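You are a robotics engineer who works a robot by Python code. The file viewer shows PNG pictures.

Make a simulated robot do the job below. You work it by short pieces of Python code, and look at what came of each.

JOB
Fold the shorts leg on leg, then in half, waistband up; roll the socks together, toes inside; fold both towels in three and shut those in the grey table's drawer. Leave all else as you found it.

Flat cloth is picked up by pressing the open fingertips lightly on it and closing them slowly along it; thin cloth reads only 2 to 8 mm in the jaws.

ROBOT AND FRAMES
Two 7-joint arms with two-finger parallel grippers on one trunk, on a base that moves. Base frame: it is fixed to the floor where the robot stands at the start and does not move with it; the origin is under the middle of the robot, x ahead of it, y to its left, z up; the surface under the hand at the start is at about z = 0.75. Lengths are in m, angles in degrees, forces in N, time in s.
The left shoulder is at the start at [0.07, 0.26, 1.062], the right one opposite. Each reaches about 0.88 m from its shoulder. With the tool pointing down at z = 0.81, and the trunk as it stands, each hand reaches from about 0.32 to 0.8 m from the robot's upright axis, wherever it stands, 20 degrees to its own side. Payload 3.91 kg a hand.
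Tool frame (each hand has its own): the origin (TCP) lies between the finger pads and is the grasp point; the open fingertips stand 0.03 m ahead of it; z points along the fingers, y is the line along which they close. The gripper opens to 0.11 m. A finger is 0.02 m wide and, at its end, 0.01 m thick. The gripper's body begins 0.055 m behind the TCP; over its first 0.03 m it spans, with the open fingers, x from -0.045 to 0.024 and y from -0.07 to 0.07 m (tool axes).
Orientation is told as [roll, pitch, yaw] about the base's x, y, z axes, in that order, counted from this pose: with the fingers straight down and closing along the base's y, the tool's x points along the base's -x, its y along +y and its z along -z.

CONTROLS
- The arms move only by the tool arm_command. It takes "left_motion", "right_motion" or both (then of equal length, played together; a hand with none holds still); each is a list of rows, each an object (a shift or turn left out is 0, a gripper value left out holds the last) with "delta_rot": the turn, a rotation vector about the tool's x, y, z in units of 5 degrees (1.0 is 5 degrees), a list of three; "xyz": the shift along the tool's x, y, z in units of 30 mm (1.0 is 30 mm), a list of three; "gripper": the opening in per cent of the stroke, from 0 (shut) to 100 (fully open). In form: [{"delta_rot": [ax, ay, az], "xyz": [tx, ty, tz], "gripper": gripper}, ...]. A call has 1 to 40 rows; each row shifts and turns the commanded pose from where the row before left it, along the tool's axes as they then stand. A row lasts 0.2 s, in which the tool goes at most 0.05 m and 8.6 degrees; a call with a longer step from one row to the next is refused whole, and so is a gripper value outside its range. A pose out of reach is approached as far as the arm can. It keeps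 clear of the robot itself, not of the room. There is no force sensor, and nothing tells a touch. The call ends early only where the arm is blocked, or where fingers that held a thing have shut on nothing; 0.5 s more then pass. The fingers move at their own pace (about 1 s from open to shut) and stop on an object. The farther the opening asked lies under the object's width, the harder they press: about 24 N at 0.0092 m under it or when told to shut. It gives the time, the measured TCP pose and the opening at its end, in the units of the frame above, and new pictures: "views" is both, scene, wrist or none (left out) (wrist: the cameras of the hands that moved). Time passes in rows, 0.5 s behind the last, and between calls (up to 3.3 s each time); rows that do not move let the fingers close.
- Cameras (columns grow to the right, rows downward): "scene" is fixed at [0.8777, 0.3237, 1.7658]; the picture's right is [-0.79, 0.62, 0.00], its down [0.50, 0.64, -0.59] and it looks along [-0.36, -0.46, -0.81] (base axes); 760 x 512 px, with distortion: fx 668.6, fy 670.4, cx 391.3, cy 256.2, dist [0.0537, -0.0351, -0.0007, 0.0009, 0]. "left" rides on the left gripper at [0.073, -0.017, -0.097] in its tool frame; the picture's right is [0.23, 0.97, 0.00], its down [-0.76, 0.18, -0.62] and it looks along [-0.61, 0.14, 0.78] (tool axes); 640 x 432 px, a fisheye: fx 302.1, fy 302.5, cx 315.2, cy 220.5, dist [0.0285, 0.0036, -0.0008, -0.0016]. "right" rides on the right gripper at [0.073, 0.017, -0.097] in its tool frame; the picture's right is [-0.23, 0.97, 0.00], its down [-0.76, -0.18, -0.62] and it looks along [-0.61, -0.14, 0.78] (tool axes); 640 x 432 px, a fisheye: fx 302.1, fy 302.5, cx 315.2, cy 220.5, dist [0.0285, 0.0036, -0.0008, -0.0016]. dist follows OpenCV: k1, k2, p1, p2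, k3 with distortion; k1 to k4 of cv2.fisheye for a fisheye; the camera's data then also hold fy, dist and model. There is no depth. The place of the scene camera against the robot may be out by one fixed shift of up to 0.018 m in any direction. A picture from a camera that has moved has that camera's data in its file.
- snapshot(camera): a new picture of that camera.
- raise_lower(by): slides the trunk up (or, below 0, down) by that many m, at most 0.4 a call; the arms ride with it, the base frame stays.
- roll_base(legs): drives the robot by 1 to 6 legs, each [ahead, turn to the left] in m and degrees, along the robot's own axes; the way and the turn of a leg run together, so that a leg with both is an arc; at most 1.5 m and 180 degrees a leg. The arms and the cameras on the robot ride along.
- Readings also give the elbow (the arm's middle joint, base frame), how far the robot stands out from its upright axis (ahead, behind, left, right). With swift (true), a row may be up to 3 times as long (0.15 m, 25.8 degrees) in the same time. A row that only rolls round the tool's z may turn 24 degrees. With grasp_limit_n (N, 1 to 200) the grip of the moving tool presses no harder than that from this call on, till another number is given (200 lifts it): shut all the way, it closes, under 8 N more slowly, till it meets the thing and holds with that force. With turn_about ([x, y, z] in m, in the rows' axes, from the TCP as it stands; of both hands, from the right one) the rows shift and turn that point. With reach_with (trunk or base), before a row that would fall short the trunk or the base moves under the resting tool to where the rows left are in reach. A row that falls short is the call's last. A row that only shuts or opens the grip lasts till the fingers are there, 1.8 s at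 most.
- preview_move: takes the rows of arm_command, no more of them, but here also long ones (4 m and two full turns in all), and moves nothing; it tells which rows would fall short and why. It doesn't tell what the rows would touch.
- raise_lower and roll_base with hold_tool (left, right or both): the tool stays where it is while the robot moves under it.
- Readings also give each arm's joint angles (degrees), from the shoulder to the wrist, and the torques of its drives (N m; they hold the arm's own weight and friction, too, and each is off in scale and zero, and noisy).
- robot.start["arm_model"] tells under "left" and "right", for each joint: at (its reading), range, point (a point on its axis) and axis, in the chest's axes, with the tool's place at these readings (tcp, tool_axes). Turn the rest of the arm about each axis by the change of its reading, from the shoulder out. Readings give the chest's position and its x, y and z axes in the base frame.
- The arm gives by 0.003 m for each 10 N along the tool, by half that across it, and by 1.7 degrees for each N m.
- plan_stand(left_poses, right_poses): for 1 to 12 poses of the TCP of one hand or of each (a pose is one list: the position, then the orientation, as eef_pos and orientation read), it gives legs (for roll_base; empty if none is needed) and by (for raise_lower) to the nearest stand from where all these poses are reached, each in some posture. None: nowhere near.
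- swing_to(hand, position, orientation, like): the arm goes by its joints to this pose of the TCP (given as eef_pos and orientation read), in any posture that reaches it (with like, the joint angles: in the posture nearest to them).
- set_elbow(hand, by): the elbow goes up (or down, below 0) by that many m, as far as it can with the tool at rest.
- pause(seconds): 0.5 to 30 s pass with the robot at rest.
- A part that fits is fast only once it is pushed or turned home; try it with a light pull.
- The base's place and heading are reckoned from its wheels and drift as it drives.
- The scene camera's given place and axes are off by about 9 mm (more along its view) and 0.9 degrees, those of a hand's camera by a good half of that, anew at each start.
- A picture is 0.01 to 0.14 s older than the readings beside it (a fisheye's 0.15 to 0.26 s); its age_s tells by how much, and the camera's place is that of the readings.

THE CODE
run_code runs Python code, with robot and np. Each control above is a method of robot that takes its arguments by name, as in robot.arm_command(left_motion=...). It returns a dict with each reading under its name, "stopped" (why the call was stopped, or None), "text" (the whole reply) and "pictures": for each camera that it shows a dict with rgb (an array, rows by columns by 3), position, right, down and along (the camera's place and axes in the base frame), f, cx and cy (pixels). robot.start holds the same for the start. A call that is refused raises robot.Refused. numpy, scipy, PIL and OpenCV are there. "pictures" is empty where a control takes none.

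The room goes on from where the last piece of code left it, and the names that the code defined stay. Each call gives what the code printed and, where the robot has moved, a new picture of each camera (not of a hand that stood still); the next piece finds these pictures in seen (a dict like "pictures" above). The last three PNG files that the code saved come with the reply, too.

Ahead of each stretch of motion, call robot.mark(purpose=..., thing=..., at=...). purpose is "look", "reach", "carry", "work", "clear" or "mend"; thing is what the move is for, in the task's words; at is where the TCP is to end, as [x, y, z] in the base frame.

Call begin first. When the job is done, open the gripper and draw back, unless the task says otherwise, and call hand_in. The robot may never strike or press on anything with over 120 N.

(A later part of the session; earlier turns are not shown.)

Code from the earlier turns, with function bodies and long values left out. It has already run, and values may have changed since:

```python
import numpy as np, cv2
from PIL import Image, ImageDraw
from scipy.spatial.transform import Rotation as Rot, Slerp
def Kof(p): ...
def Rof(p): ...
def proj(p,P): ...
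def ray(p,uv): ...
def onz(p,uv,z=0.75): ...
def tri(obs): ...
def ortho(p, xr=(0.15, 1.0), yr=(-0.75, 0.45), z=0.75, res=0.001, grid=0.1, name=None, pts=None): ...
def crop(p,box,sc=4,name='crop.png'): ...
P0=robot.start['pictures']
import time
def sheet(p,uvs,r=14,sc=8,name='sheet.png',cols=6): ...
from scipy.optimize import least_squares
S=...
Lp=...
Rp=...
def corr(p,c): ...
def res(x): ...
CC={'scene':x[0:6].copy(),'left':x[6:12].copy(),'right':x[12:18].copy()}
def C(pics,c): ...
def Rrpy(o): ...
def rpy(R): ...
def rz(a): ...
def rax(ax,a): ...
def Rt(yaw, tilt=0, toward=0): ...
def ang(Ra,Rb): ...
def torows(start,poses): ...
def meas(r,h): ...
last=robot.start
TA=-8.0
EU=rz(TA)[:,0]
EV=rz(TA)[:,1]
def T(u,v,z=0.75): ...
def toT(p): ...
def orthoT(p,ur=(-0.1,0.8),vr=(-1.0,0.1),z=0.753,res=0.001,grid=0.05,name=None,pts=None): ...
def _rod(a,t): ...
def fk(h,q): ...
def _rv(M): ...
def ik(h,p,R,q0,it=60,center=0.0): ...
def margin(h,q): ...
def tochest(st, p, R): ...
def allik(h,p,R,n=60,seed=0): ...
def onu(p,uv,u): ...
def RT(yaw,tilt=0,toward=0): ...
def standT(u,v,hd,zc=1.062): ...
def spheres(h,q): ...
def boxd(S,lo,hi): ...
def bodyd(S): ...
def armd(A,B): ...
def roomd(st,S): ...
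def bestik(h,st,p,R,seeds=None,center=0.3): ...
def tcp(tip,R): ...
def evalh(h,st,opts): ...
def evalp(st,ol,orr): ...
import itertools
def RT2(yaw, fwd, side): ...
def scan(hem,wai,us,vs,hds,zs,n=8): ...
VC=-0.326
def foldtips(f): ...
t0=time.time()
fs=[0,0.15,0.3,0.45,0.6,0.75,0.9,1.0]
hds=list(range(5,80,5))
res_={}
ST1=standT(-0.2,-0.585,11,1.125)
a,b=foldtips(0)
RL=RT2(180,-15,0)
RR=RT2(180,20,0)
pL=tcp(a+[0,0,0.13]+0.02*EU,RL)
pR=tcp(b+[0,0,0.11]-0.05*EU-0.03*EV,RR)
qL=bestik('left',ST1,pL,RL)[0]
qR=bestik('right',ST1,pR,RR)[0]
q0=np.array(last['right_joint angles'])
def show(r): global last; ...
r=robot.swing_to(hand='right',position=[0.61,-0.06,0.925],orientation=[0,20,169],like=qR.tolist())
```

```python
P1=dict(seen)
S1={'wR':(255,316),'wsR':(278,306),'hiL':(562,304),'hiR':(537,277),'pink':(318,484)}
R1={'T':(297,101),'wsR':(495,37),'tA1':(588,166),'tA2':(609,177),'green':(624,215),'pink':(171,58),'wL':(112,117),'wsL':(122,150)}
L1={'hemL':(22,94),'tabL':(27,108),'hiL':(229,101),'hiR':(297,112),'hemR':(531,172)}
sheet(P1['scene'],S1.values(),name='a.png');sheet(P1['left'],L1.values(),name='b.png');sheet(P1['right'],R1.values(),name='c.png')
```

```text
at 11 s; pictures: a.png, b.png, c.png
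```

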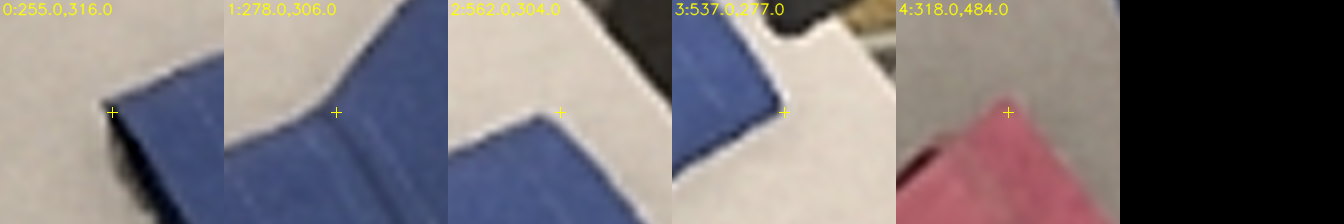

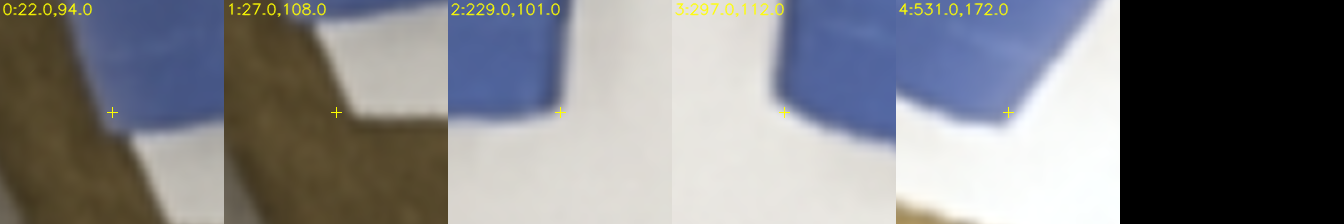

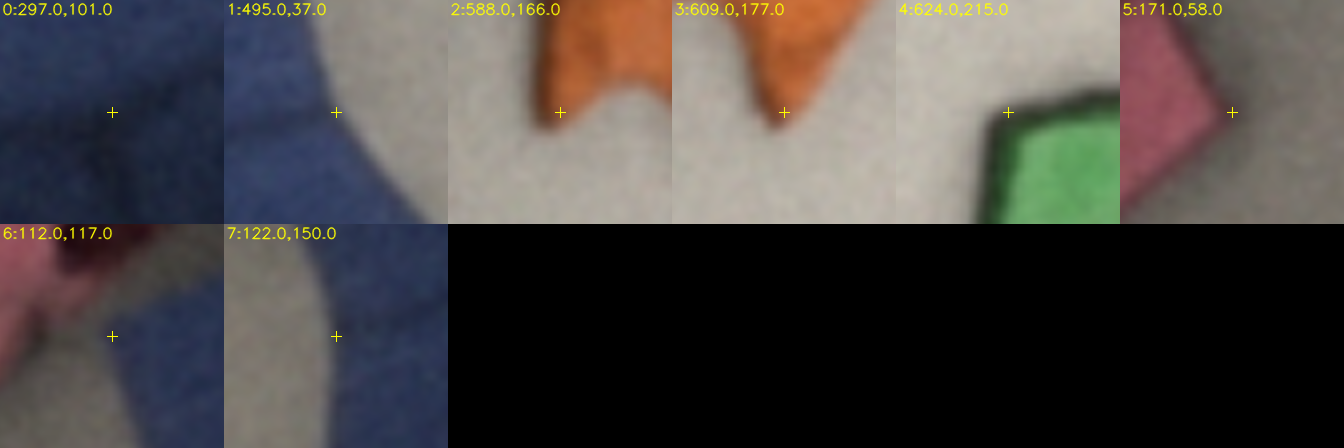

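```python
S1={'wsR':(276.5,305.5),'hiL':(559.8,304.2),'hiR':(536.8,276.5),'pink':(318,482)}
R1={'T':(295,102),'wsR':(494.7,37.5),'tA1':(586.5,167.8),'tA2':(608.3,178.8),'green':(623,216.3),'pink':(170.3,58.2)}
L1={'hemL':(21.3,96.5),'tabL':(29.3,109),'hiL':(228.8,100.8),'hiR':(296,110.8)}
OBS=[('scene',P0['scene'],{**S,**S1}),('left',P0['left'],Lp),('right',P0['right'],Rp),('left',P1['left'],L1),('right',P1['right'],R1)]
def bundle(OBS,free=('pink',)):
    names=sorted({n for _,_,D in OBS for n in D})
    def res(x):
        cs={'scene':x[0:6],'left':x[6:12],'right':x[12:18]}; zt=x[18]; pts=x[19:].reshape(-1,3); r=[]
        for c,p,D in OBS:
            q=corr(p,cs[c]); r+=list(((proj(q,pts[[names.index(n) for n in D]])-np.array(list(D.values())))/0.8).ravel())
        r+=list(x[0:3]/np.radians(0.6))+list(x[3:6]/0.011)
        for o in(6,12): r+=list(x[o:o+3]/np.radians(0.35))+list(x[o+3:o+6]/0.003)
        for n,p in zip(names,pts):
            if n not in free: r.append((p[2]-zt-(0 if n.startswith('tab') else 0.005))/(0.0005 if n.startswith('tab') else 0.003))
        return np.array(r)
    init=[]
    for n in names:
        c,p,D=next(o for o in OBS if n in o[2]); init.append(onz(p,D[n])[0])
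    sol=least_squares(res,np.r_[CC['scene'],CC['left'],CC['right'],0.75,np.concatenate(init)],loss='soft_l1',f_scale=2); x=sol.x
    cov=np.linalg.inv(sol.jac.T@sol.jac)
    print('cost',sol.cost,'zt',x[18],np.sqrt(cov[18,18]))
    for i,c in enumerate(['scene','left','right']): print(c,np.degrees(x[6*i:6*i+3]).round(2),x[6*i+3:6*i+6].round(4))
    return x,dict(zip(names,x[19:].reshape(-1,3)))
x,PT=bundle(OBS)
CC={'scene':x[0:6].copy(),'left':x[6:12].copy(),'right':x[12:18].copy()}
for n,p in PT.items(): print(n,(toT(p)*1000).round(1))
print('hemR',toT(onz(C(P1,'left'),(531,173.8),0.755)),'wL',toT(onz(C(P1,'right'),(111,116),0.757)),'wR',toT(onz(C(P1,'scene'),(253.8,314.7),0.757)))
orthoT(C(P1,'right'),ur=(0.2,0.8),vr=(-0.75,0.1),res=0.0007,z=0.755,name='a.png')
orthoT(C(P1,'left'),ur=(-0.1,0.3),vr=(-0.95,0.1),res=0.0008,z=0.755,name='b.png');
```

```text
cost 27.646718660076324 zt 0.7557890264003193 0.004617859873680218
scene [ 0.82 -0.43  1.6 ] [ 0.004  0.011 -0.01 ]
left [ 0.5  -0.31  0.48] [ 0.     0.007 -0.011]
right [-0.14  0.35 -0.22] [-0.001  0.003  0.006]
T [ 444.3 -320.7  762.1]
cA1 [ 669.  -607.5  762.4]
cA2 [ 708.3 -674.3  760.8]
cB1 [ 669.3 -727.8  760.9]
cB2 [ 707.8 -793.4  760.6]
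crotch [ 215.6 -321.7  757.2]
green [ 241.6 -693.3  762.3]
hemL [ 24.   -3.8 762.9]
hiL [  26.7 -288.6  760.3]
hiR [  27.2 -354.7  761.2]
pink [ 530.9 -212.9  760. ]
tA1 [ 317.7 -620.9  758.8]
tA2 [ 297.4 -660.3  759.4]
tB1 [ 318.2 -740.8  759.4]
tB2 [ 298.2 -779.9  759.6]
tabL [ -2.7   2.8 755.8]
wsR [ 466.1 -521.1  761.7]
hemR [[ 0.018 -0.652  0.755]] wL [[ 0.505 -0.117  0.757]] wR [[ 0.507 -0.526  0.757]]
at 11 s; pictures: a.png, b.png
```

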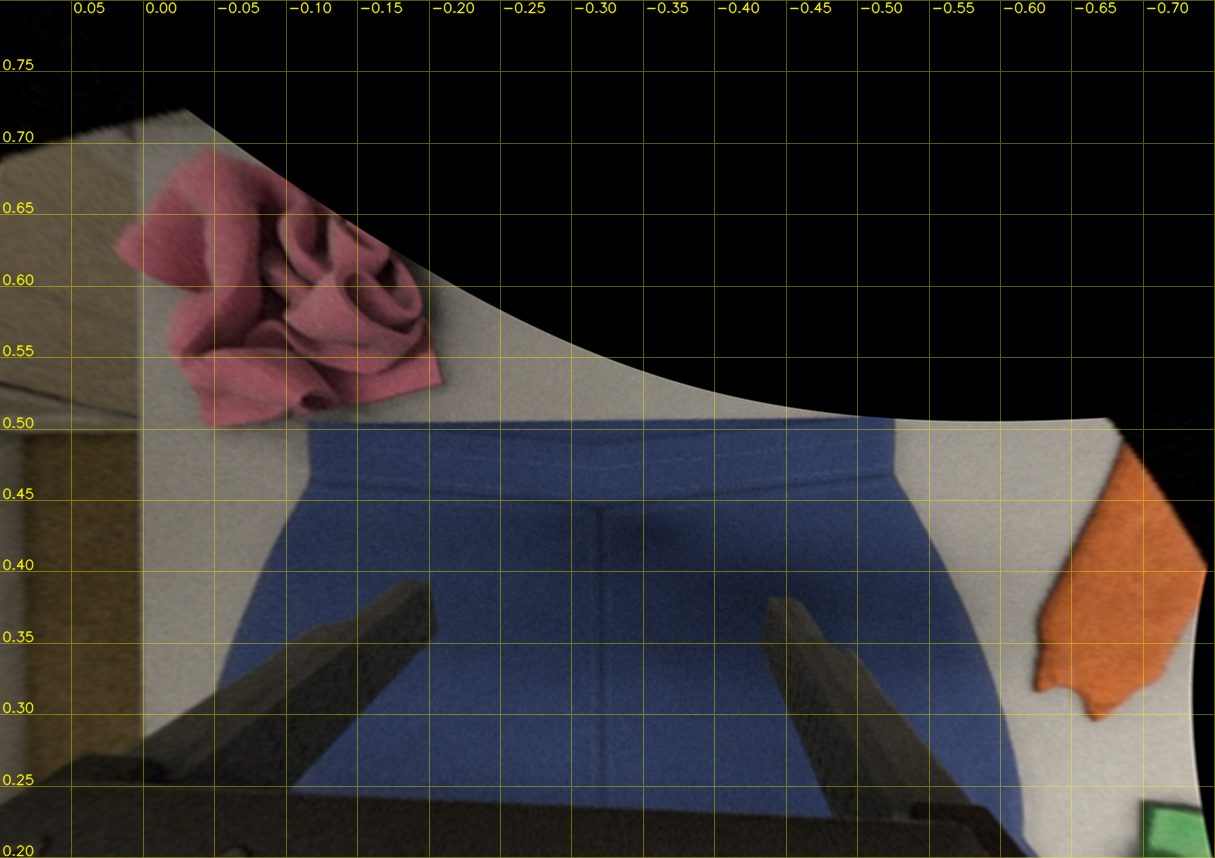

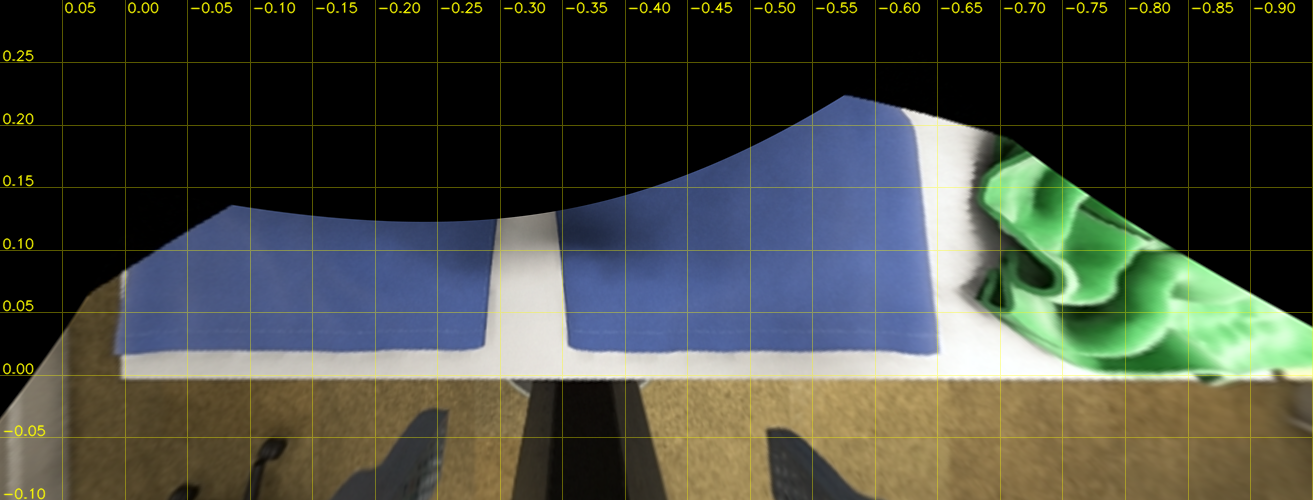

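```python
def tips(r,h):
    p,R=meas(r,h); g=r[h+'_finger_gap']/2
    return np.array([p+R@[sx*0.01,sy*(g+t),0.03] for sy in(-1,1) for t in(0,0.01) for sx in(-1,1)])
def over(p,P,box,sc=8):
    im=np.array(crop(p,box,sc,None))
    for i,(u,v) in enumerate(proj(p,P)):
        c=(int((u+0.5-box[0])*sc),int((v+0.5-box[1])*sc)); cv2.drawMarker(im,c,(255,255,0),cv2.MARKER_CROSS,8,1); cv2.putText(im,str(i),c,0,0.5,(255,0,0),1)
    return im
def gam(p,g=0.55): q=dict(p); q['rgb']=((p['rgb']/255.)**g*255).astype(np.uint8); return q
r1=last; r0=robot.start
A=[over(gam(C(P1,'left')),tips(r1,'left'),b) for b in((165,120,225,180),(395,170,455,230))]
B=[over(gam(C(P1,'right')),tips(r1,'right'),b) for b in((170,175,230,235),(420,120,480,180))]
Image.fromarray(np.vstack([np.hstack(A),np.hstack(B)])).save('a.png')
A=[over(gam(C(P0,'scene')),tips(r0,'left'),(470,265,510,305),10),over(gam(C(P0,'scene')),tips(r0,'right'),(325,45,365,85),10),over(gam(C(P0,'scene')),tips(r0,'right'),(282,5,322,45),10)]
B=[over(gam(C(P1,'scene')),tips(r1,'right'),(358,335,398,375),10),over(gam(C(P1,'scene')),tips(r1,'right'),(322,270,362,310),10),over(gam(C(P1,'scene')),tips(r1,'left'),(522,238,562,278),10)]
Image.fromarray(np.vstack([np.hstack(A),np.hstack(B)])).save('b.png')
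```

```text
at 11 s; pictures: a.png, b.png
```

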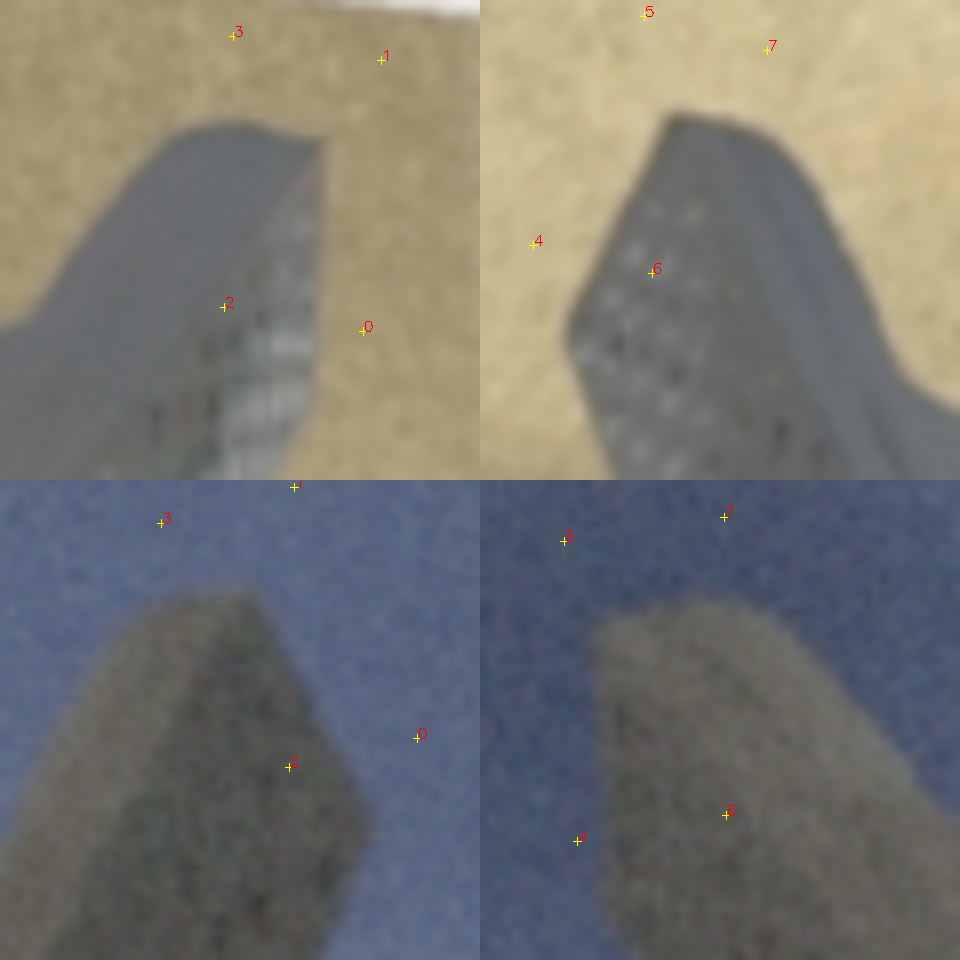

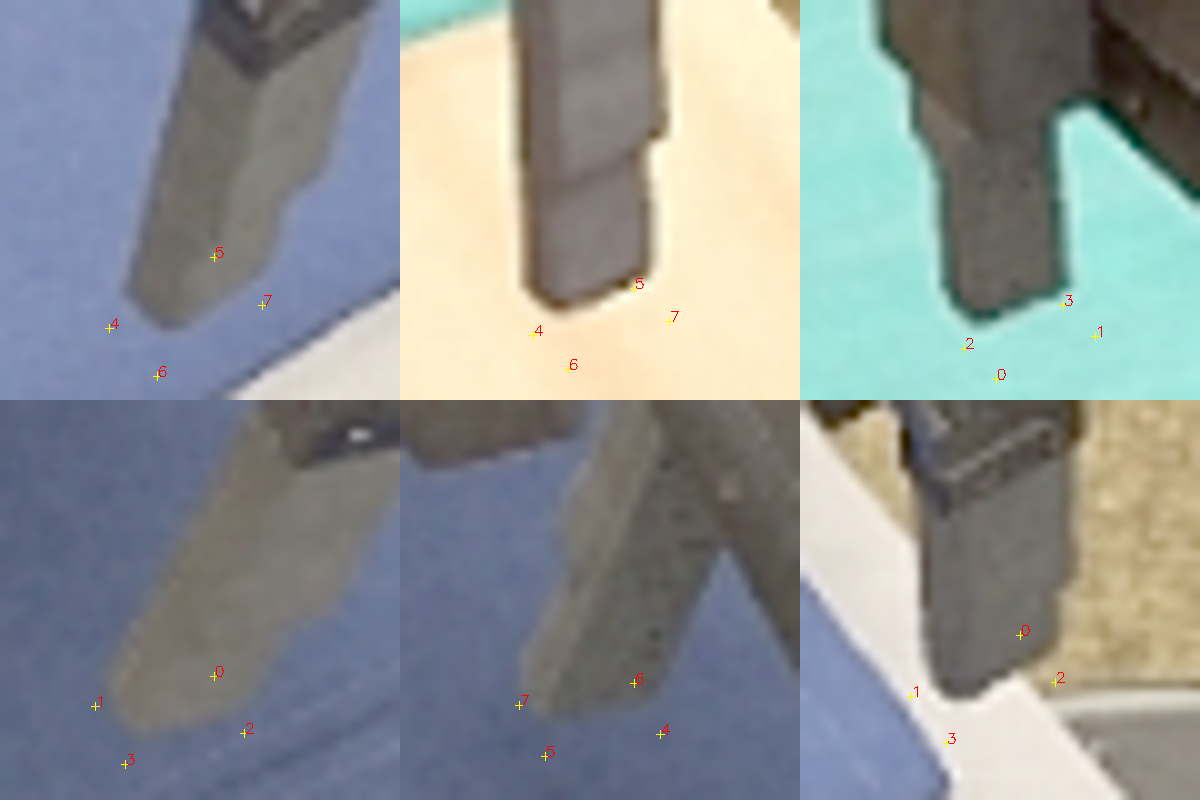

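```python
KN=[('left',P1['left'],tips(r1,'left')[[1,0,5,4]],np.array([(205.25,137),(203.9,170.1),(418.5,183.5),(405.1,212)]),1.5),
    ('right',P1['right'],tips(r1,'right')[[1,0,5,4]],np.array([(201,188.25),(216.4,217),(434.1,138.25),(434.75,174.5)]),1.5)]
for P,r,h,idx,off in((P0,r0,'left',[4,5,6,7],(1.4,-3.6)),(P0,r0,'right',[4,5,6,7],(-1.0,-4.3)),(P0,r0,'right',[0,1,2,3],(-2.0,-4.4)),(P1,r1,'right',[0,1,2,3],(1.0,-2.8)),(P1,r1,'right',[4,5,6,7],(0.2,-3.3)),(P1,r1,'left',[0,1,2,3],(1.0,-3.6))):
    X=tips(r,h)[idx].mean(0)[None]; KN.append(('scene',P['scene'],X,proj(C(P,'scene'),X)+off,0.8))
def bundle(OBS,KN,free=('pink',),zfix=None):
    names=sorted({n for _,_,D in OBS for n in D})
    def res(x):
        cs={'scene':x[0:6],'left':x[6:12],'right':x[12:18]}; zt=x[18]; pts=x[19:].reshape(-1,3); r=[]
        for c,p,D in OBS:
            q=corr(p,cs[c]); r+=list(((proj(q,pts[[names.index(n) for n in D]])-np.array(list(D.values())))/0.8).ravel())
        for c,p,X,uv,sg in KN: r+=list(((proj(corr(p,cs[c]),X)-uv)/sg).ravel())
        r+=list(x[0:3]/np.radians(0.8))+list(x[3:6]/0.012)
        for o in(6,12): r+=list(x[o:o+3]/np.radians(0.5))+list(x[o+3:o+6]/0.004)
        for n,p in zip(names,pts):
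            if n not in free: r.append((p[2]-zt-(0 if n.startswith('tab') else 0.005))/(0.0005 if n.startswith('tab') else 0.003))
        if zfix: r.append((zt-zfix)/0.0005)
        return np.array(r)
    init=[]
    for n in names:
        c,p,D=next(o for o in OBS if n in o[2]); init.append(onz(p,D[n])[0])
    sol=least_squares(res,np.r_[CC['scene'],CC['left'],CC['right'],0.75,np.concatenate(init)],loss='soft_l1',f_scale=2); x=sol.x
    cov=np.linalg.inv(sol.jac.T@sol.jac)
    print('cost',sol.cost,'zt',x[18],np.sqrt(cov[18,18]))
    cs={}
    for i,c in enumerate(['scene','left','right']): print(c,np.degrees(x[6*i:6*i+3]).round(2),x[6*i+3:6*i+6].round(4)); cs[c]=x[6*i:6*i+6].copy()
    for c,p,X,uv,sg in KN: print(c,(proj(corr(p,cs[c]),X)-uv).round(1).tolist())
    return cs,dict(zip(names,x[19:].reshape(-1,3)))
cs,PT=bundle(OBS,KN)
for n,p in PT.items(): print(n,(toT(p)*1000).round(1))
```

```text
cost 41.81814822131973 zt 0.743913216611123 0.0015815642440867653
scene [ 1.27 -0.52  1.48] [ 0.002  0.007 -0.009]
left [ 0.72 -0.38  0.49] [ 0.    -0.    -0.005]
right [-0.05  0.81 -0.32] [ 0.001 -0.003  0.012]
left [[1.2, -0.1], [0.8, 1.6], [0.1, -0.9], [-1.3, -0.3]]
right [[-0.7, -2.1], [0.7, 1.0], [0.3, -2.7], [0.9, -0.1]]
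scene [[-0.6, 0.4]]
scene [[1.0, 0.5]]
scene [[1.6, 0.3]]
scene [[-0.1, -0.2]]
scene [[0.5, 0.3]]
scene [[-0.4, 0.0]]
T [ 447.6 -320.4  749.9]
cA1 [ 672.1 -610.1  751. ]
cA2 [ 711.5 -677.7  748.9]
cB1 [ 672.3 -730.5  749.7]
cB2 [ 710.7 -797.   749.2]
crotch [ 215.9 -321.1  745.3]
green [ 242.  -694.1  750.8]
hemL [ 21.3  -0.4 750.5]
hiL [  23.6 -287.8  748.1]
hiR [  24.  -354.7  748.9]
pink [ 535.  -212.6  751.5]
tA1 [ 318.8 -621.8  747.3]
tA2 [ 298.3 -661.3  747.8]
tB1 [ 318.7 -742.   747.9]
tB2 [ 298.6 -781.3  748. ]
tabL [ -5.5   6.1 743.9]
wsR [ 468.8 -522.3  751. ]
at 11 s; pictures: none, as the robot has not moved
```

```python
CC=cs; ZT=0.745
lib5=r'''
DR=np.zeros(3)   # true = rz(DR[2]) @ told + (DR[0],DR[1])
def totrue(p,R=None):
    M=rz(DR[2]); q=M@np.asarray(p,float)+[DR[0],DR[1],0]
    return q if R is None else (q,M@R)
def totold(p,R=None):
    M=rz(-DR[2]); q=M@(np.asarray(p,float)-[DR[0],DR[1],0])
    return q if R is None else (q,M@R)
def C(pics,c):
    q=corr(pics[c],CC[c])
    if c!='scene':
        q['position']=totrue(q['position'])
        for k in('right','down','along'): q[k]=rz(DR[2])@q[k]
    return q
def cur(h,r=None):
    p,R=totrue(*meas(r or last,h)); return p+0.03*R[:,2],R     # fingertip point, true frame
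def stand(r=None):
    r=r or last; x,y,hd=r['robot x, y, heading']; p=totrue([x,y,0]); return (p[0],p[1],hd+DR[2],r['chest position'][2])
CMD={}; GAP={'left':0.11,'right':0.11}
def sync(hs=('left','right')):
    for h in hs: CMD[h]=cur(h)
def show(r):
    global last
    last=r; st=stand()
    print('t',r.get('t'),'stopped',r['stopped'],'| standT',toT(np.array([st[0],st[1],st[3]])).round(3),round(st[2]-TA,1))
    for h in('left','right'):
        p,R=cur(h); e=(toT(p)-toT(CMD[h][0]))*1000 if h in CMD else np.zeros(3)
        print(' ',h,'tip',toT(p).round(4),'err',e.round(1),round(ang(R,CMD[h][1]),1) if h in CMD else '','rpyT',rpy(rz(-TA)@R).round(0),'gap',r[h+'_finger_gap'],'q',np.round(r[h+'_joint angles']).astype(int).tolist())
def slerp(Ra,Rb,t): return Ra@Rot.from_rotvec(t*Rot.from_matrix(Ra.T@Rb).as_rotvec()).as_matrix()
def dense(start,wps,g0):
    """wps: list of (tip,R,gap or None,n rows) -> list of (tip,R,gap)"""
    p,R=start; g=g0; out=[]
    for tip,R2,g2,n in wps:
        tip=p if tip is None else np.asarray(tip,float); R2=R if R2 is None else R2; g2=g if g2 is None else g2
        for i in range(1,n+1): t=i/n; out.append((p+(tip-p)*t,slerp(R,R2,t),g+(g2-g)*t))
        p,R,g=tip,R2,g2
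    return out
def spline(start,pts,n,g0,g1=None,ease=True):
    """smooth path through pts [(tip,R)], n rows"""
    from scipy.interpolate import CubicSpline
    from scipy.spatial.transform import RotationSpline
    P=np.array([start[0]]+[np.asarray(a[0],float) for a in pts]); Rs=[start[1]]
    for a in pts: Rs.append(Rs[-1] if a[1] is None else a[1])
    d=np.array([max(np.linalg.norm(P[i+1]-P[i]),ang(Rs[i],Rs[i+1])*0.05/8.6*0.9,1e-4) for i in range(len(P)-1)])
    s=np.r_[0,np.cumsum(d)]/d.sum()
    from scipy.interpolate import PchipInterpolator
    f=PchipInterpolator(s,P) if len(P)>2 else (lambda t:P[0]+(P[1]-P[0])*t)
    out=[]; g1=g0 if g1 is None else g1
    for i in range(1,n+1):
        t=i/n
        if ease: t=t-0.5*np.sin(2*np.pi*t)/(2*np.pi)
        k=min(np.searchsorted(s,t,side='right')-1,len(d)-1)
        out.append((np.array(f(t)),slerp(Rs[k],Rs[k+1],(t-s[k])/(s[k+1]-s[k])),g0+(g1-g0)*min(1,i/n*1.4)))
    return out
def auto(h,pts,g1=None,v=0.04,n=None,start=None,g0=None,ease=True):
    start=start or CMD[h]; g0=GAP[h] if g0 is None else g0
    if n: return spline(start,pts,n,g0,g1,ease)
    for n in range(1,80):
        o=spline(start,pts,n,g0,g1,ease); s=[start]+o
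        if all(np.linalg.norm(tcp(*s[i+1][:2])-tcp(*s[i][:2]))<=v and ang(s[i][1],s[i+1][1])<=8.4 for i in range(n)): return o
def auto2(pl,pr,gl=None,gr=None,v=0.04,sl=None,sr=None):
    n=max(len(auto('left',pl,gl,v,start=sl)),len(auto('right',pr,gr,v,start=sr)))
    return auto('left',pl,gl,n=n,start=sl),auto('right',pr,gr,n=n,start=sr)
def mkrows(h,seq,start=None):
    s=start or CMD[h]; return torows((tcp(*s),s[1]),[(tcp(p,R),R,g) for p,R,g in seq])
def _pad(L,Rr):
    if L and Rr:
        L=list(L)+[L[-1]]*(len(Rr)-len(L)); Rr=list(Rr)+[Rr[-1]]*(len(L)-len(Rr))
    return L,Rr
def prev(L=None,Rr=None,st=None,quiet=False):
    """preview; with st, as if the robot stood at st with the arms as now"""
    L,Rr=_pad(L,Rr); kw={}
    for h,seq in(('left',L),('right',Rr)):
        if not seq: continue
        s=CMD[h]
        if st is not None:
            pc,Rc_=tochest(stand(),*s); s=(rz(st[2])@pc+[st[0],st[1],st[3]],rz(st[2])@Rc_)
        kw[h+'_motion']=mkrows(h,seq,s)
    t=robot.preview_move(**kw)['text']
    if not quiet: print('preview:',t)
    return t
def go(L=None,Rr=None,**kw):
    L,Rr=_pad(L,Rr); n=len(L or Rr)
    for i in range(0,n,40):
        k=dict(kw)
        for h,seq in(('left',L),('right',Rr)):
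            if seq: k[h+'_motion']=mkrows(h,seq[i:i+40])
        r=robot.arm_command(**k)
        for h,seq in(('left',L),('right',Rr)):
            if seq: CMD[h]=seq[i:i+40][-1][:2]; GAP[h]=seq[i:i+40][-1][2]
        if r['stopped']: break
    show(r)
    if r['stopped'] or 'short' in r['text']: print(r['text'])
    return r
def mark(purpose,thing,tip,R=None):
    robot.mark(purpose=purpose,thing=thing,at=totold(tcp(tip,R) if R is not None else np.asarray(tip)+[0,0,0.03]).round(4).tolist())
'''
open('lib5.py','w').write(lib5); exec(lib5)
sync(); show(last)
VC=-0.321
def foldtips(f):
    th=np.pi*f
    def one(u,L):
        a=np.cos(th); r=L*(1-0.16*np.sin(th)**2-0.08*np.sin(2*th)**2)
        return T(u,VC-r*a,ZT+0.002+r*np.sin(th)+0.012*f)
    return one(0.058,0.275),one(0.477,0.158)
ST1=standT(-0.2,-0.585,11,1.132)
L=[(T(0.058,-0.62,ZT),RL,0.05)]+[(foldtips(f)[0],RL,0) for f in np.arange(0,0.5,0.05)]
Rr=[(T(0.477,-0.502,ZT),RR,0.05)]+[(foldtips(f)[1],RR,0) for f in np.arange(0,0.5,0.05)]
prev(L,Rr,ST1);
```

```text
t 10.9 stopped None | standT [-0.223 -0.366  1.133] 8.1
  left tip [ 0.082 -0.37   0.891] err [0. 0. 0.] 0.0 rpyT [  0. -15. 177.] gap 0.11 q [115, -11, -107, 112, -54, 29, 24]
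  right tip [ 0.399 -0.339  0.897] err [0. 0. 0.] 0.0 rpyT [ -0.  20. 177.] gap 0.11 q [111, 2, -118, 86, -66, 3, 5]
preview: right hand would fall short: row 10, 11 (row 10: joint 2 at its end (1 is at the shoulder); short by 0.012 m and 0.0 degrees; no clear posture reaches the last pose from here; it does with the tool turned by [28.0, -5.0, 10.0] degrees about the base axes; with reach_with the robot looks for a place from which the rows are in reach)
at 11 s; pictures: scene
```

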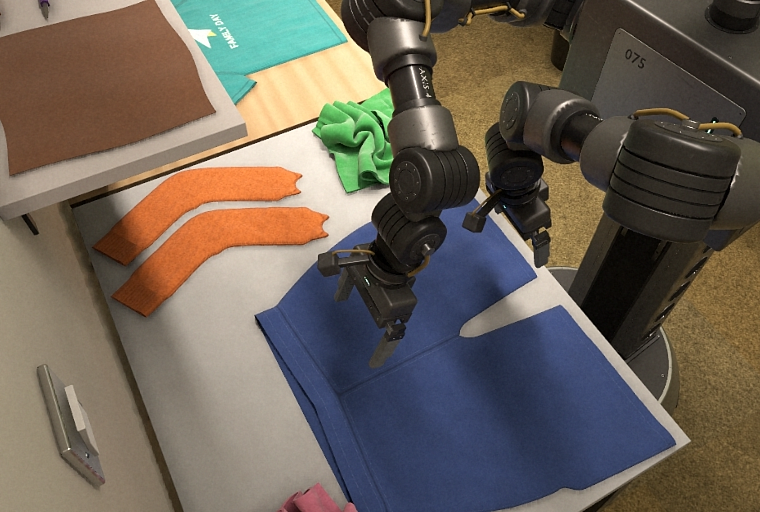

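```python
mark('reach','shorts',T(0.42,-0.52,0.9),RR)
r=robot.roll_base(legs=[[0,88],[-0.221,0],[0,-85]]); last=r; sync(); show(r); print(r['text'])
```

```text
t 20.1 stopped None | standT [-0.194 -0.592  1.133] 15.5
  left tip [ 0.109 -0.555  0.89 ] err [0. 0. 0.] 0.0 rpyT [   0.  -15. -175.] gap 0.11 q [115, -11, -107, 112, -54, 29, 24]
  right tip [ 0.418 -0.483  0.896] err [0. 0. 0.] 0.0 rpyT [  -0.   20. -175.] gap 0.11 q [111, 2, -118, 86, -66, 3, 5]
t: 20.1
left_eef_pos: [0.3108, -0.2358, 0.9194]
left_orientation: [0.0, -15.1, 176.5]
left_finger_gap: 0.11
left_joint angles: [115.0, -10.8, -107.3, 111.7, -54.3, 29.0, 23.8]
left_joint torques: [15.7, 4.18, 7.82, -2.84, 0.12, 0.24, 0.26]
left_elbow: [0.377, -0.014, 1.279]
right_eef_pos: [0.6093, -0.2059, 0.9247]
right_orientation: [-0.1, 19.8, 176.7]
right_finger_gap: 0.11
right_joint angles: [111.2, 1.8, -118.0, 86.2, -65.8, 3.1, 4.9]
right_joint torques: [21.16, 1.87, 6.35, -3.37, -0.35, -0.26, -0.04]
right_elbow: [0.454, -0.413, 1.256]
trunk travel left (down, up): [-0.643, 0.297]
robot x, y, heading: [-0.0024, -0.2293, 7.5]
stands out: [0.66, 0.28, 0.33, 0.33]
chest position: [-0.0033, -0.2271, 1.1326]
chest axes: [[0.9911, 0.1332, -0.0002], [-0.1332, 0.9911, -0.0002], [0.0002, 0.0003, 1.0]]
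at 20 s; pictures: scene, right, left
```

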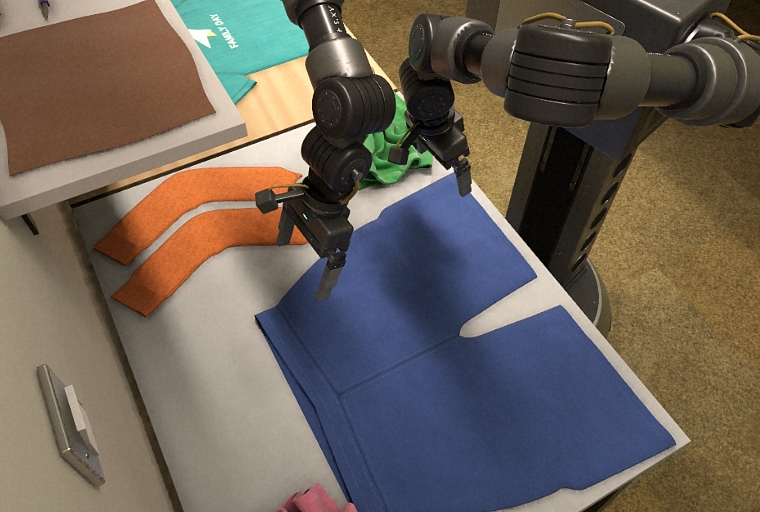

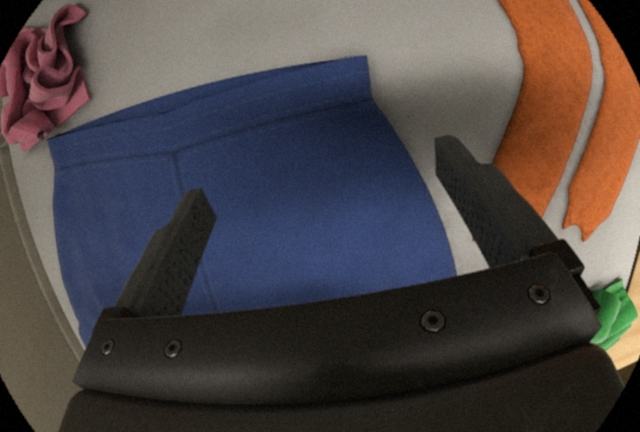

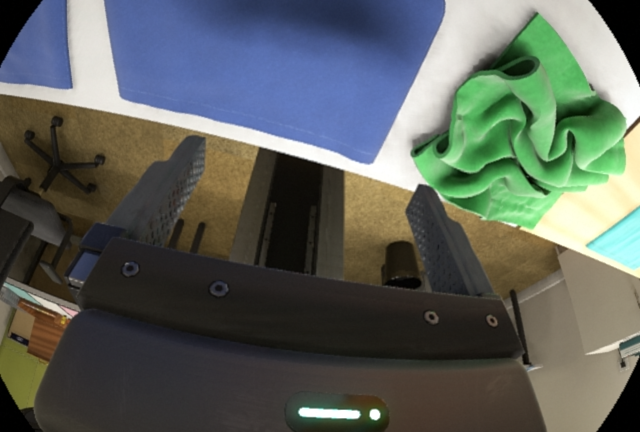

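```python
P2=dict(seen)
R2={'T':(174,152),'wsR':(371,98),'pink':(90,98),'tB1':(563,224),'tB2':(585,240)}
L2={'hiL':(72,88),'hiR':(121,96),'green':(538,12)}
sheet(gam(P2['right']),R2.values(),name='a.png');sheet(P2['left'],L2.values(),name='b.png')
def fitdrift(obs,prior=None):
    """obs: list of (cam,pic,X true (n,3),uv)"""
    global DR
    d0=DR.copy()
    def res(d):
        global DR
        DR=np.array(d); r=[]
        for c,p,X,uv in obs: r+=list((proj(C({c:p},c),X)-np.array(uv)).ravel())
        return np.r_[r,(d-d0)/[0.03,0.03,3]]
    s=least_squares(res,d0,loss='soft_l1',f_scale=1.5,x_scale=[0.01,0.01,1]); rr=res(s.x); print('DR',DR.round(4),'res',rr[:-3].round(1))
fitdrift([('right',P2['right'],np.array([PT[n] for n in R2]),list(R2.values())),('left',P2['left'],np.array([PT[n] for n in L2]),list(L2.values()))])
```

```text
DR [0.008 0.001 0.249] res [ 1.1 -0.4  1.3 -1.6 -1.1  0.5  1.1  2.4 -0.4 -1.7  0.3  1.1 -1.6  1.1 -1.  -1.4]
at 20 s; pictures: a.png, b.png
```

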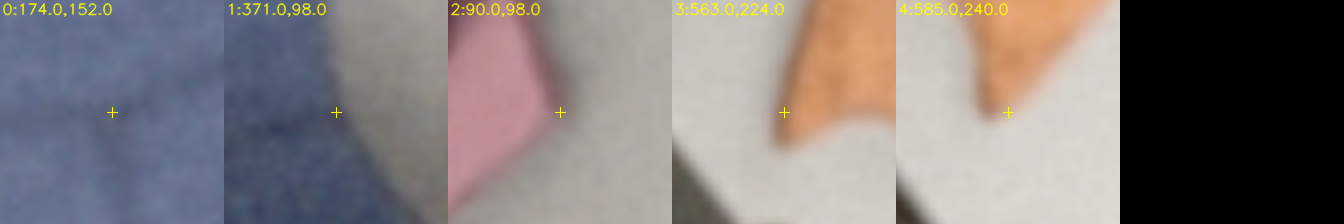

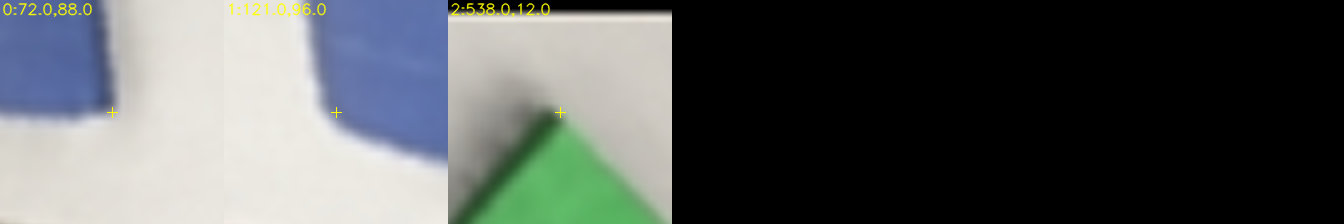

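```python
R2={'T':(173.3,152.5),'wsR':(371.5,99),'pink':(90,98),'tB1':(562.8,228.3),'tB2':(582.8,240.8)}
L2={'hiL':(72,88),'hiR':(120,96.7),'green':(538,12.7)}
fitdrift([('right',P2['right'],np.array([PT[n] for n in R2]),list(R2.values())),('left',P2['left'],np.array([PT[n] for n in L2]),list(L2.values()))])
sync(); show(last)
a1=orthoT(gam(C(P2,'right'),0.7),ur=(0.3,0.6),vr=(-0.7,-0.3),res=0.0006,z=0.75)
a2=orthoT(C(P2,'left'),ur=(-0.05,0.25),vr=(-0.8,-0.4),res=0.0006,z=0.75)
Image.fromarray(np.hstack([a1,a2])).save('a.png')
for tl,tr in((-15,20),(-10,15),(0,10),(0,15)):
    RL=RT2(180,tl,0); RR=RT2(180,tr,0)
    L=[(T(0.058,-0.62,ZT),RL,0.05)]+[(foldtips(f)[0],RL,0) for f in np.arange(0,0.5,0.05)]
    Rr=[(T(0.477,-0.502,ZT),RR,0.05)]+[(foldtips(f)[1],RR,0) for f in np.arange(0,0.5,0.05)]
    print(tl,tr,evalp(stand(),[(0,L[0][0],RL)],[(0,Rr[0][0],RR)])); prev(L,Rr)
```

```text
DR [ 0.009 -0.002  0.438] res [ 2.  -0.2  1.  -1.1 -0.9  0.7  0.8 -0.1  1.2 -0.7 -0.5  1.4 -1.6  0.8 -2.7 -0.9]
t 20.1 stopped None | standT [-0.184 -0.592  1.133] 15.9
  left tip [ 0.119 -0.553  0.89 ] err [0. 0. 0.] 0.0 rpyT [   0.  -15. -175.] gap 0.11 q [115, -11, -107, 112, -54, 29, 24]
  right tip [ 0.428 -0.478  0.896] err [0. 0. 0.] 0.0 rpyT [  -0.   20. -175.] gap 0.11 q [111, 2, -118, 86, -66, 3, 5]
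-15 20 (np.float64(0.0), np.float64(0.05987243856526873), 0, 0, array([  86.,  -23., -108.,  103.,  -69.,    7.,   20.]), array([  85.,    4., -106.,   65.,  -69.,  -17.,  -13.]))
preview: right hand would fall short: row 10, 11 (row 10: joint 2 at its end (1 is at the shoulder); short by 0.009 m and 0.0 degrees; no clear posture reaches the last pose from here; it does with the base 0.1 m ahead and 0.0 to the left; it does with the tool turned by [14.0, -2.0, 5.0] degrees about the base axes; with reach_with the robot looks for a place from which the rows are in reach)
-10 15 (np.float64(0.0), np.float64(0.0576230116703512), 0, 0, array([  82.,  -23., -104.,  106.,  -77.,   -1.,   23.]), array([  86.,    3., -107.,   60.,  -69.,   -9.,  -16.]))
preview: right hand would fall short: row 10, 11 (row 10: joint 2, 3 at its end (1 is at the shoulder); short by 0.019 m and 0.0 degrees; no clear posture reaches the last pose from here; it does with the base 0.1 m ahead and 0.0 to the left; it does with the tool turned by [14.0, -2.0, 4.0] degrees about the base axes; with reach_with the robot looks for a place from which the rows are in reach)
0 10 None
preview: left hand would fall short: row 1, 9, 10, 11 (row 1: joint 2, 5 at its end (1 is at the shoulder); short by 0.022 m and 2.0 degrees; the last pose is in reach with the trunk moved by -0.1 m; with reach_with the robot looks for a place from which the rows are in reach)
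right hand would fall short: row 9, 10, 11 (row 9: joint 2, 3 at its end (1 is at the shoulder); short by 0.01 m and 0.0 degrees; no clear posture reaches the last pose from here; it does with the base 0.3 m ahead and 0.0 to the left and the trunk moved by 0.3; it does with the tool turned by [29.0, -4.0, 5.0] degrees about the base axes; with reach_with the robot looks for a place from which the rows are in reach)
0 15 None
preview: left hand would fall short: row 1, 9, 10, 11 (row 1: joint 2, 5 at its end (1 is at the shoulder); short by 0.022 m and 2.0 degrees; the last pose is in reach with the trunk moved by -0.1 m; with reach_with the robot looks for a place from which the rows are in reach)
right hand would fall short: row 10, 11 (row 10: joint 2, 3 at its end (1 is at the shoulder); short by 0.019 m and 0.0 degrees; no clear posture reaches the last pose from here; it does with the base 0.1 m ahead and 0.0 to the left; it does with the tool turned by [14.0, -2.0, 4.0] degrees about the base axes; with reach_with the robot looks for a place from which the rows are in reach)
at 20 s; pictures: scene, a.png
```

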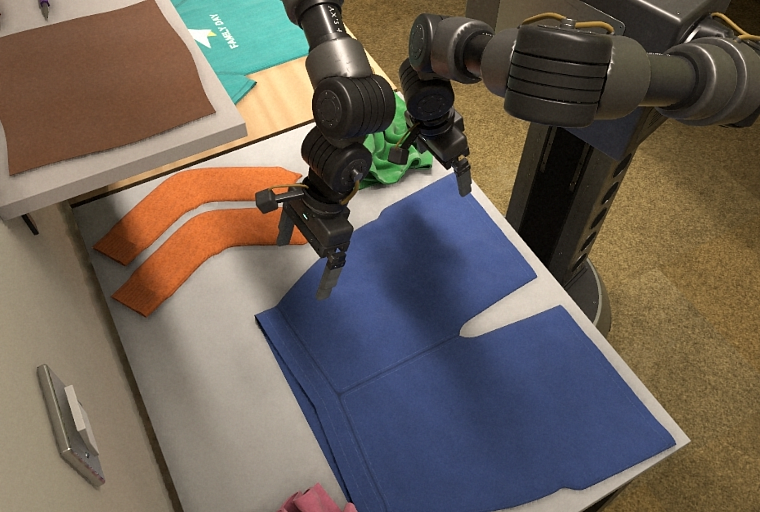

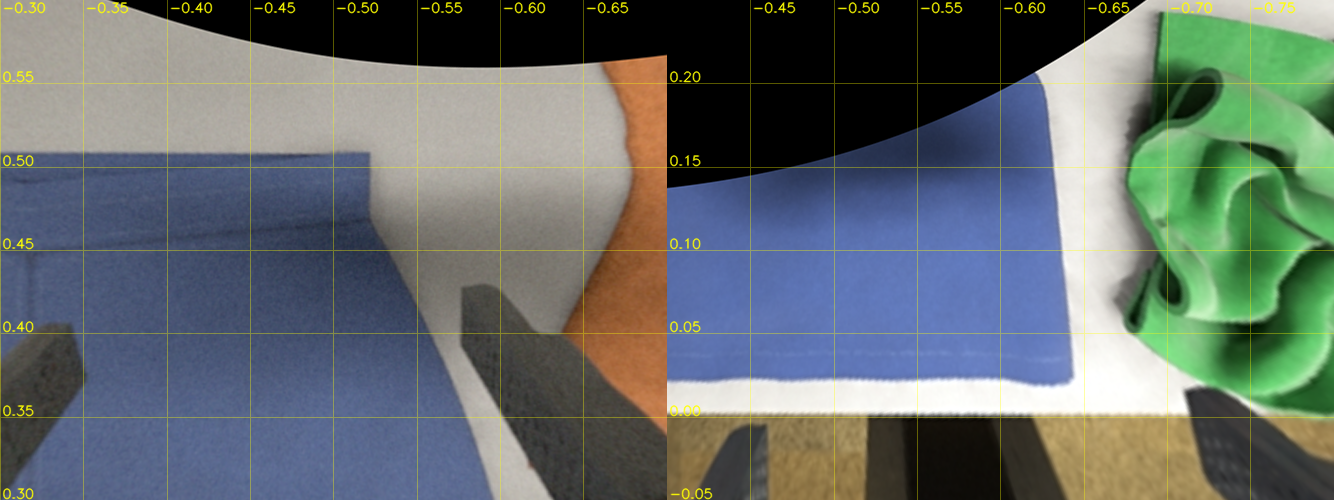

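```python
RL=RT2(180,-22,0); RR=RT2(180,12,0)
gL=T(0.048,-0.620,0.762); gR=T(0.485,-0.501,0.760)
L,Rr=auto2([(gL+[0,0,0.035],RL),(gL,RL)],[(gR+[0,0,0.035],RR),(gR,RR)],0.05,0.05,v=0.03)
t=prev(L,Rr)
if 'short' not in t:
    mark('reach','shorts',gR,RR); r=go(L,Rr); print(r['left_joint torques'],r['right_joint torques'])
```

```text
preview: every row is in reach
t 22.5 stopped None | standT [-0.184 -0.592  1.134] 15.9
  left tip [ 0.048 -0.62   0.762] err [-0.5 -0.4 -0.2] 0.2 rpyT [  -0.  -22. -180.] gap 0.0502 q [91, -24, -111, 102, -62, 17, 19]
  right tip [ 0.485 -0.501  0.76 ] err [ 0.   0.2 -0.2] 0.2 rpyT [   0.   12. -180.] gap 0.0504 q [94, -1, -126, 59, -58, 10, -9]
[15.23, -0.77, 8.58, -0.28, 0.16, 0.34, 0.29] [24.63, 0.92, 5.33, -2.97, -0.07, -0.25, -0.09]
at 23 s; pictures: scene, right, left
```

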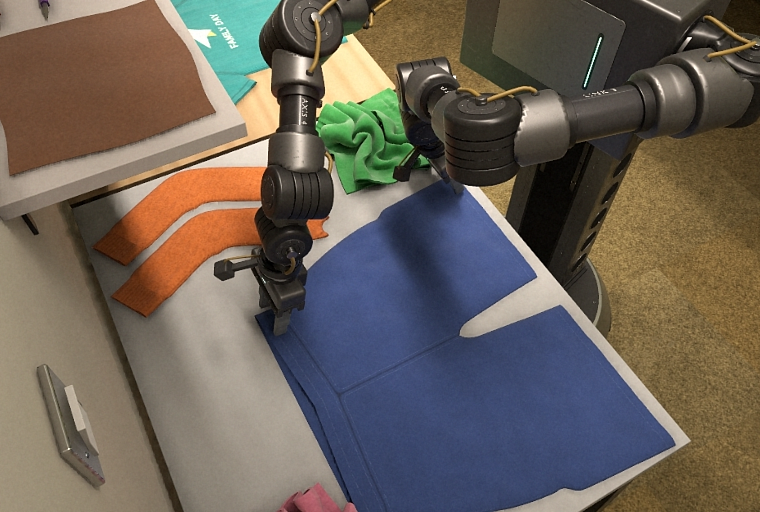

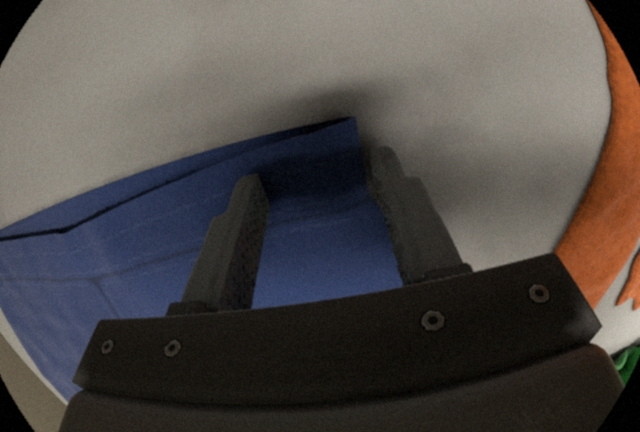

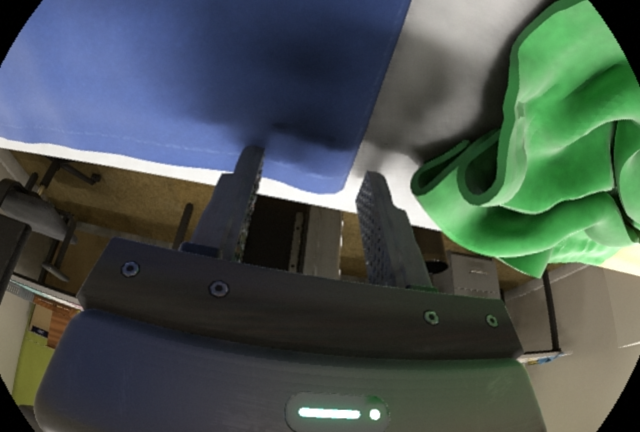

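```python
P3=dict(seen)
sheet(gam(P2['right']),[(367,56),(371.5,99)],name='a.png',cols=2);sheet(gam(P3['right']),[(355,117),(365,178),(97,281)],name='b.png',cols=3)
print(toT(tri([(C(P2,'right'),(367,56)),(C(P3,'right'),(355.5,117))])[0]),tri([(C(P2,'right'),(367,56)),(C(P3,'right'),(355.5,117))])[1])
print(toT(tri([(C(P2,'right'),(173.3,152.5)),(C(P3,'right'),(97,281))])[0]))
print(toT(tri([(C(P2,'left'),(372,163)),(C(P3,'left'),(342,191))])[0]),tri([(C(P2,'left'),(372,163)),(C(P3,'left'),(342,191))])[1])
for z in(0.742,0.746,0.75,0.754):
    print(z,'edge far view',toT(onz(C(P2,'left'),[(360,170.5),(400,184.5)],z))[:,0],'near',toT(onz(C(P3,'left'),[(300,201),(340,212)],z))[:,0])
crop(P3['left'],(200,120,440,240),5,'c.png');
```

```text
[ 0.508 -0.523  0.75 ] [[0.9, 0.1], [-1.7, -0.1]]
[ 0.446 -0.321  0.753]
[ 0.024 -0.643  0.75 ] [[-0.4, -0.3], [0.6, 0.6]]
0.742 edge far view [ 0.    -0.002] near [-0.009 -0.012]
0.746 edge far view [0.004 0.002] near [-0.002 -0.006]
0.75 edge far view [0.007 0.005] near [0.004 0.   ]
0.754 edge far view [0.011 0.009] near [0.01  0.007]
at 23 s; pictures: a.png, b.png, c.png
```

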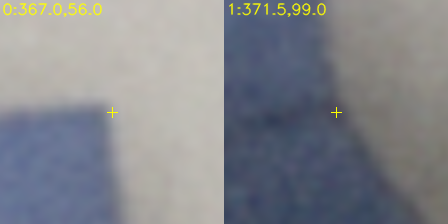

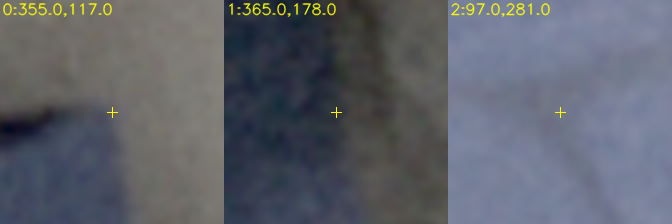

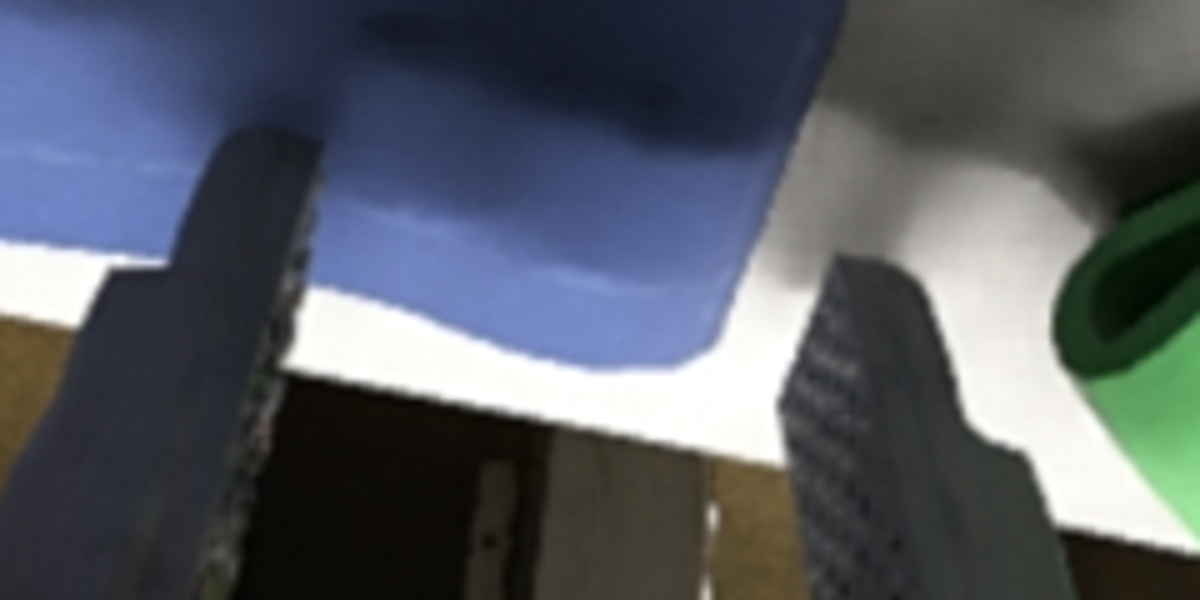

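```python
def tq(r): print('  tq L',r['left_joint torques'],'R',r['right_joint torques'])
gL=T(0.048,-0.620,0.7510); gR=T(0.485,-0.501,0.7495)
r=go(dense(CMD['left'],[(gL,None,None,3)],GAP['left']),dense(CMD['right'],[(gR,None,None,3)],GAP['right'])); tq(r)
```

```text
t 23.6 stopped None | standT [-0.184 -0.592  1.132] 15.9
  left tip [ 0.048 -0.62   0.755] err [-0.2 -0.4  4.2] 0.6 rpyT [  -1.  -22. -180.] gap 0.0504 q [90, -24, -111, 101, -63, 17, 18]
  right tip [ 0.485 -0.5    0.755] err [0.4 0.6 5.4] 0.4 rpyT [  -0.   12. -180.] gap 0.0499 q [94, -1, -126, 59, -58, 9, -9]
  tq L [12.78, -1.74, 5.69, -0.84, 0.22, -0.28, 0.21] R [19.25, 0.48, 4.54, -1.54, 0.14, 0.0, -0.11]
at 24 s; pictures: scene, right, left
```

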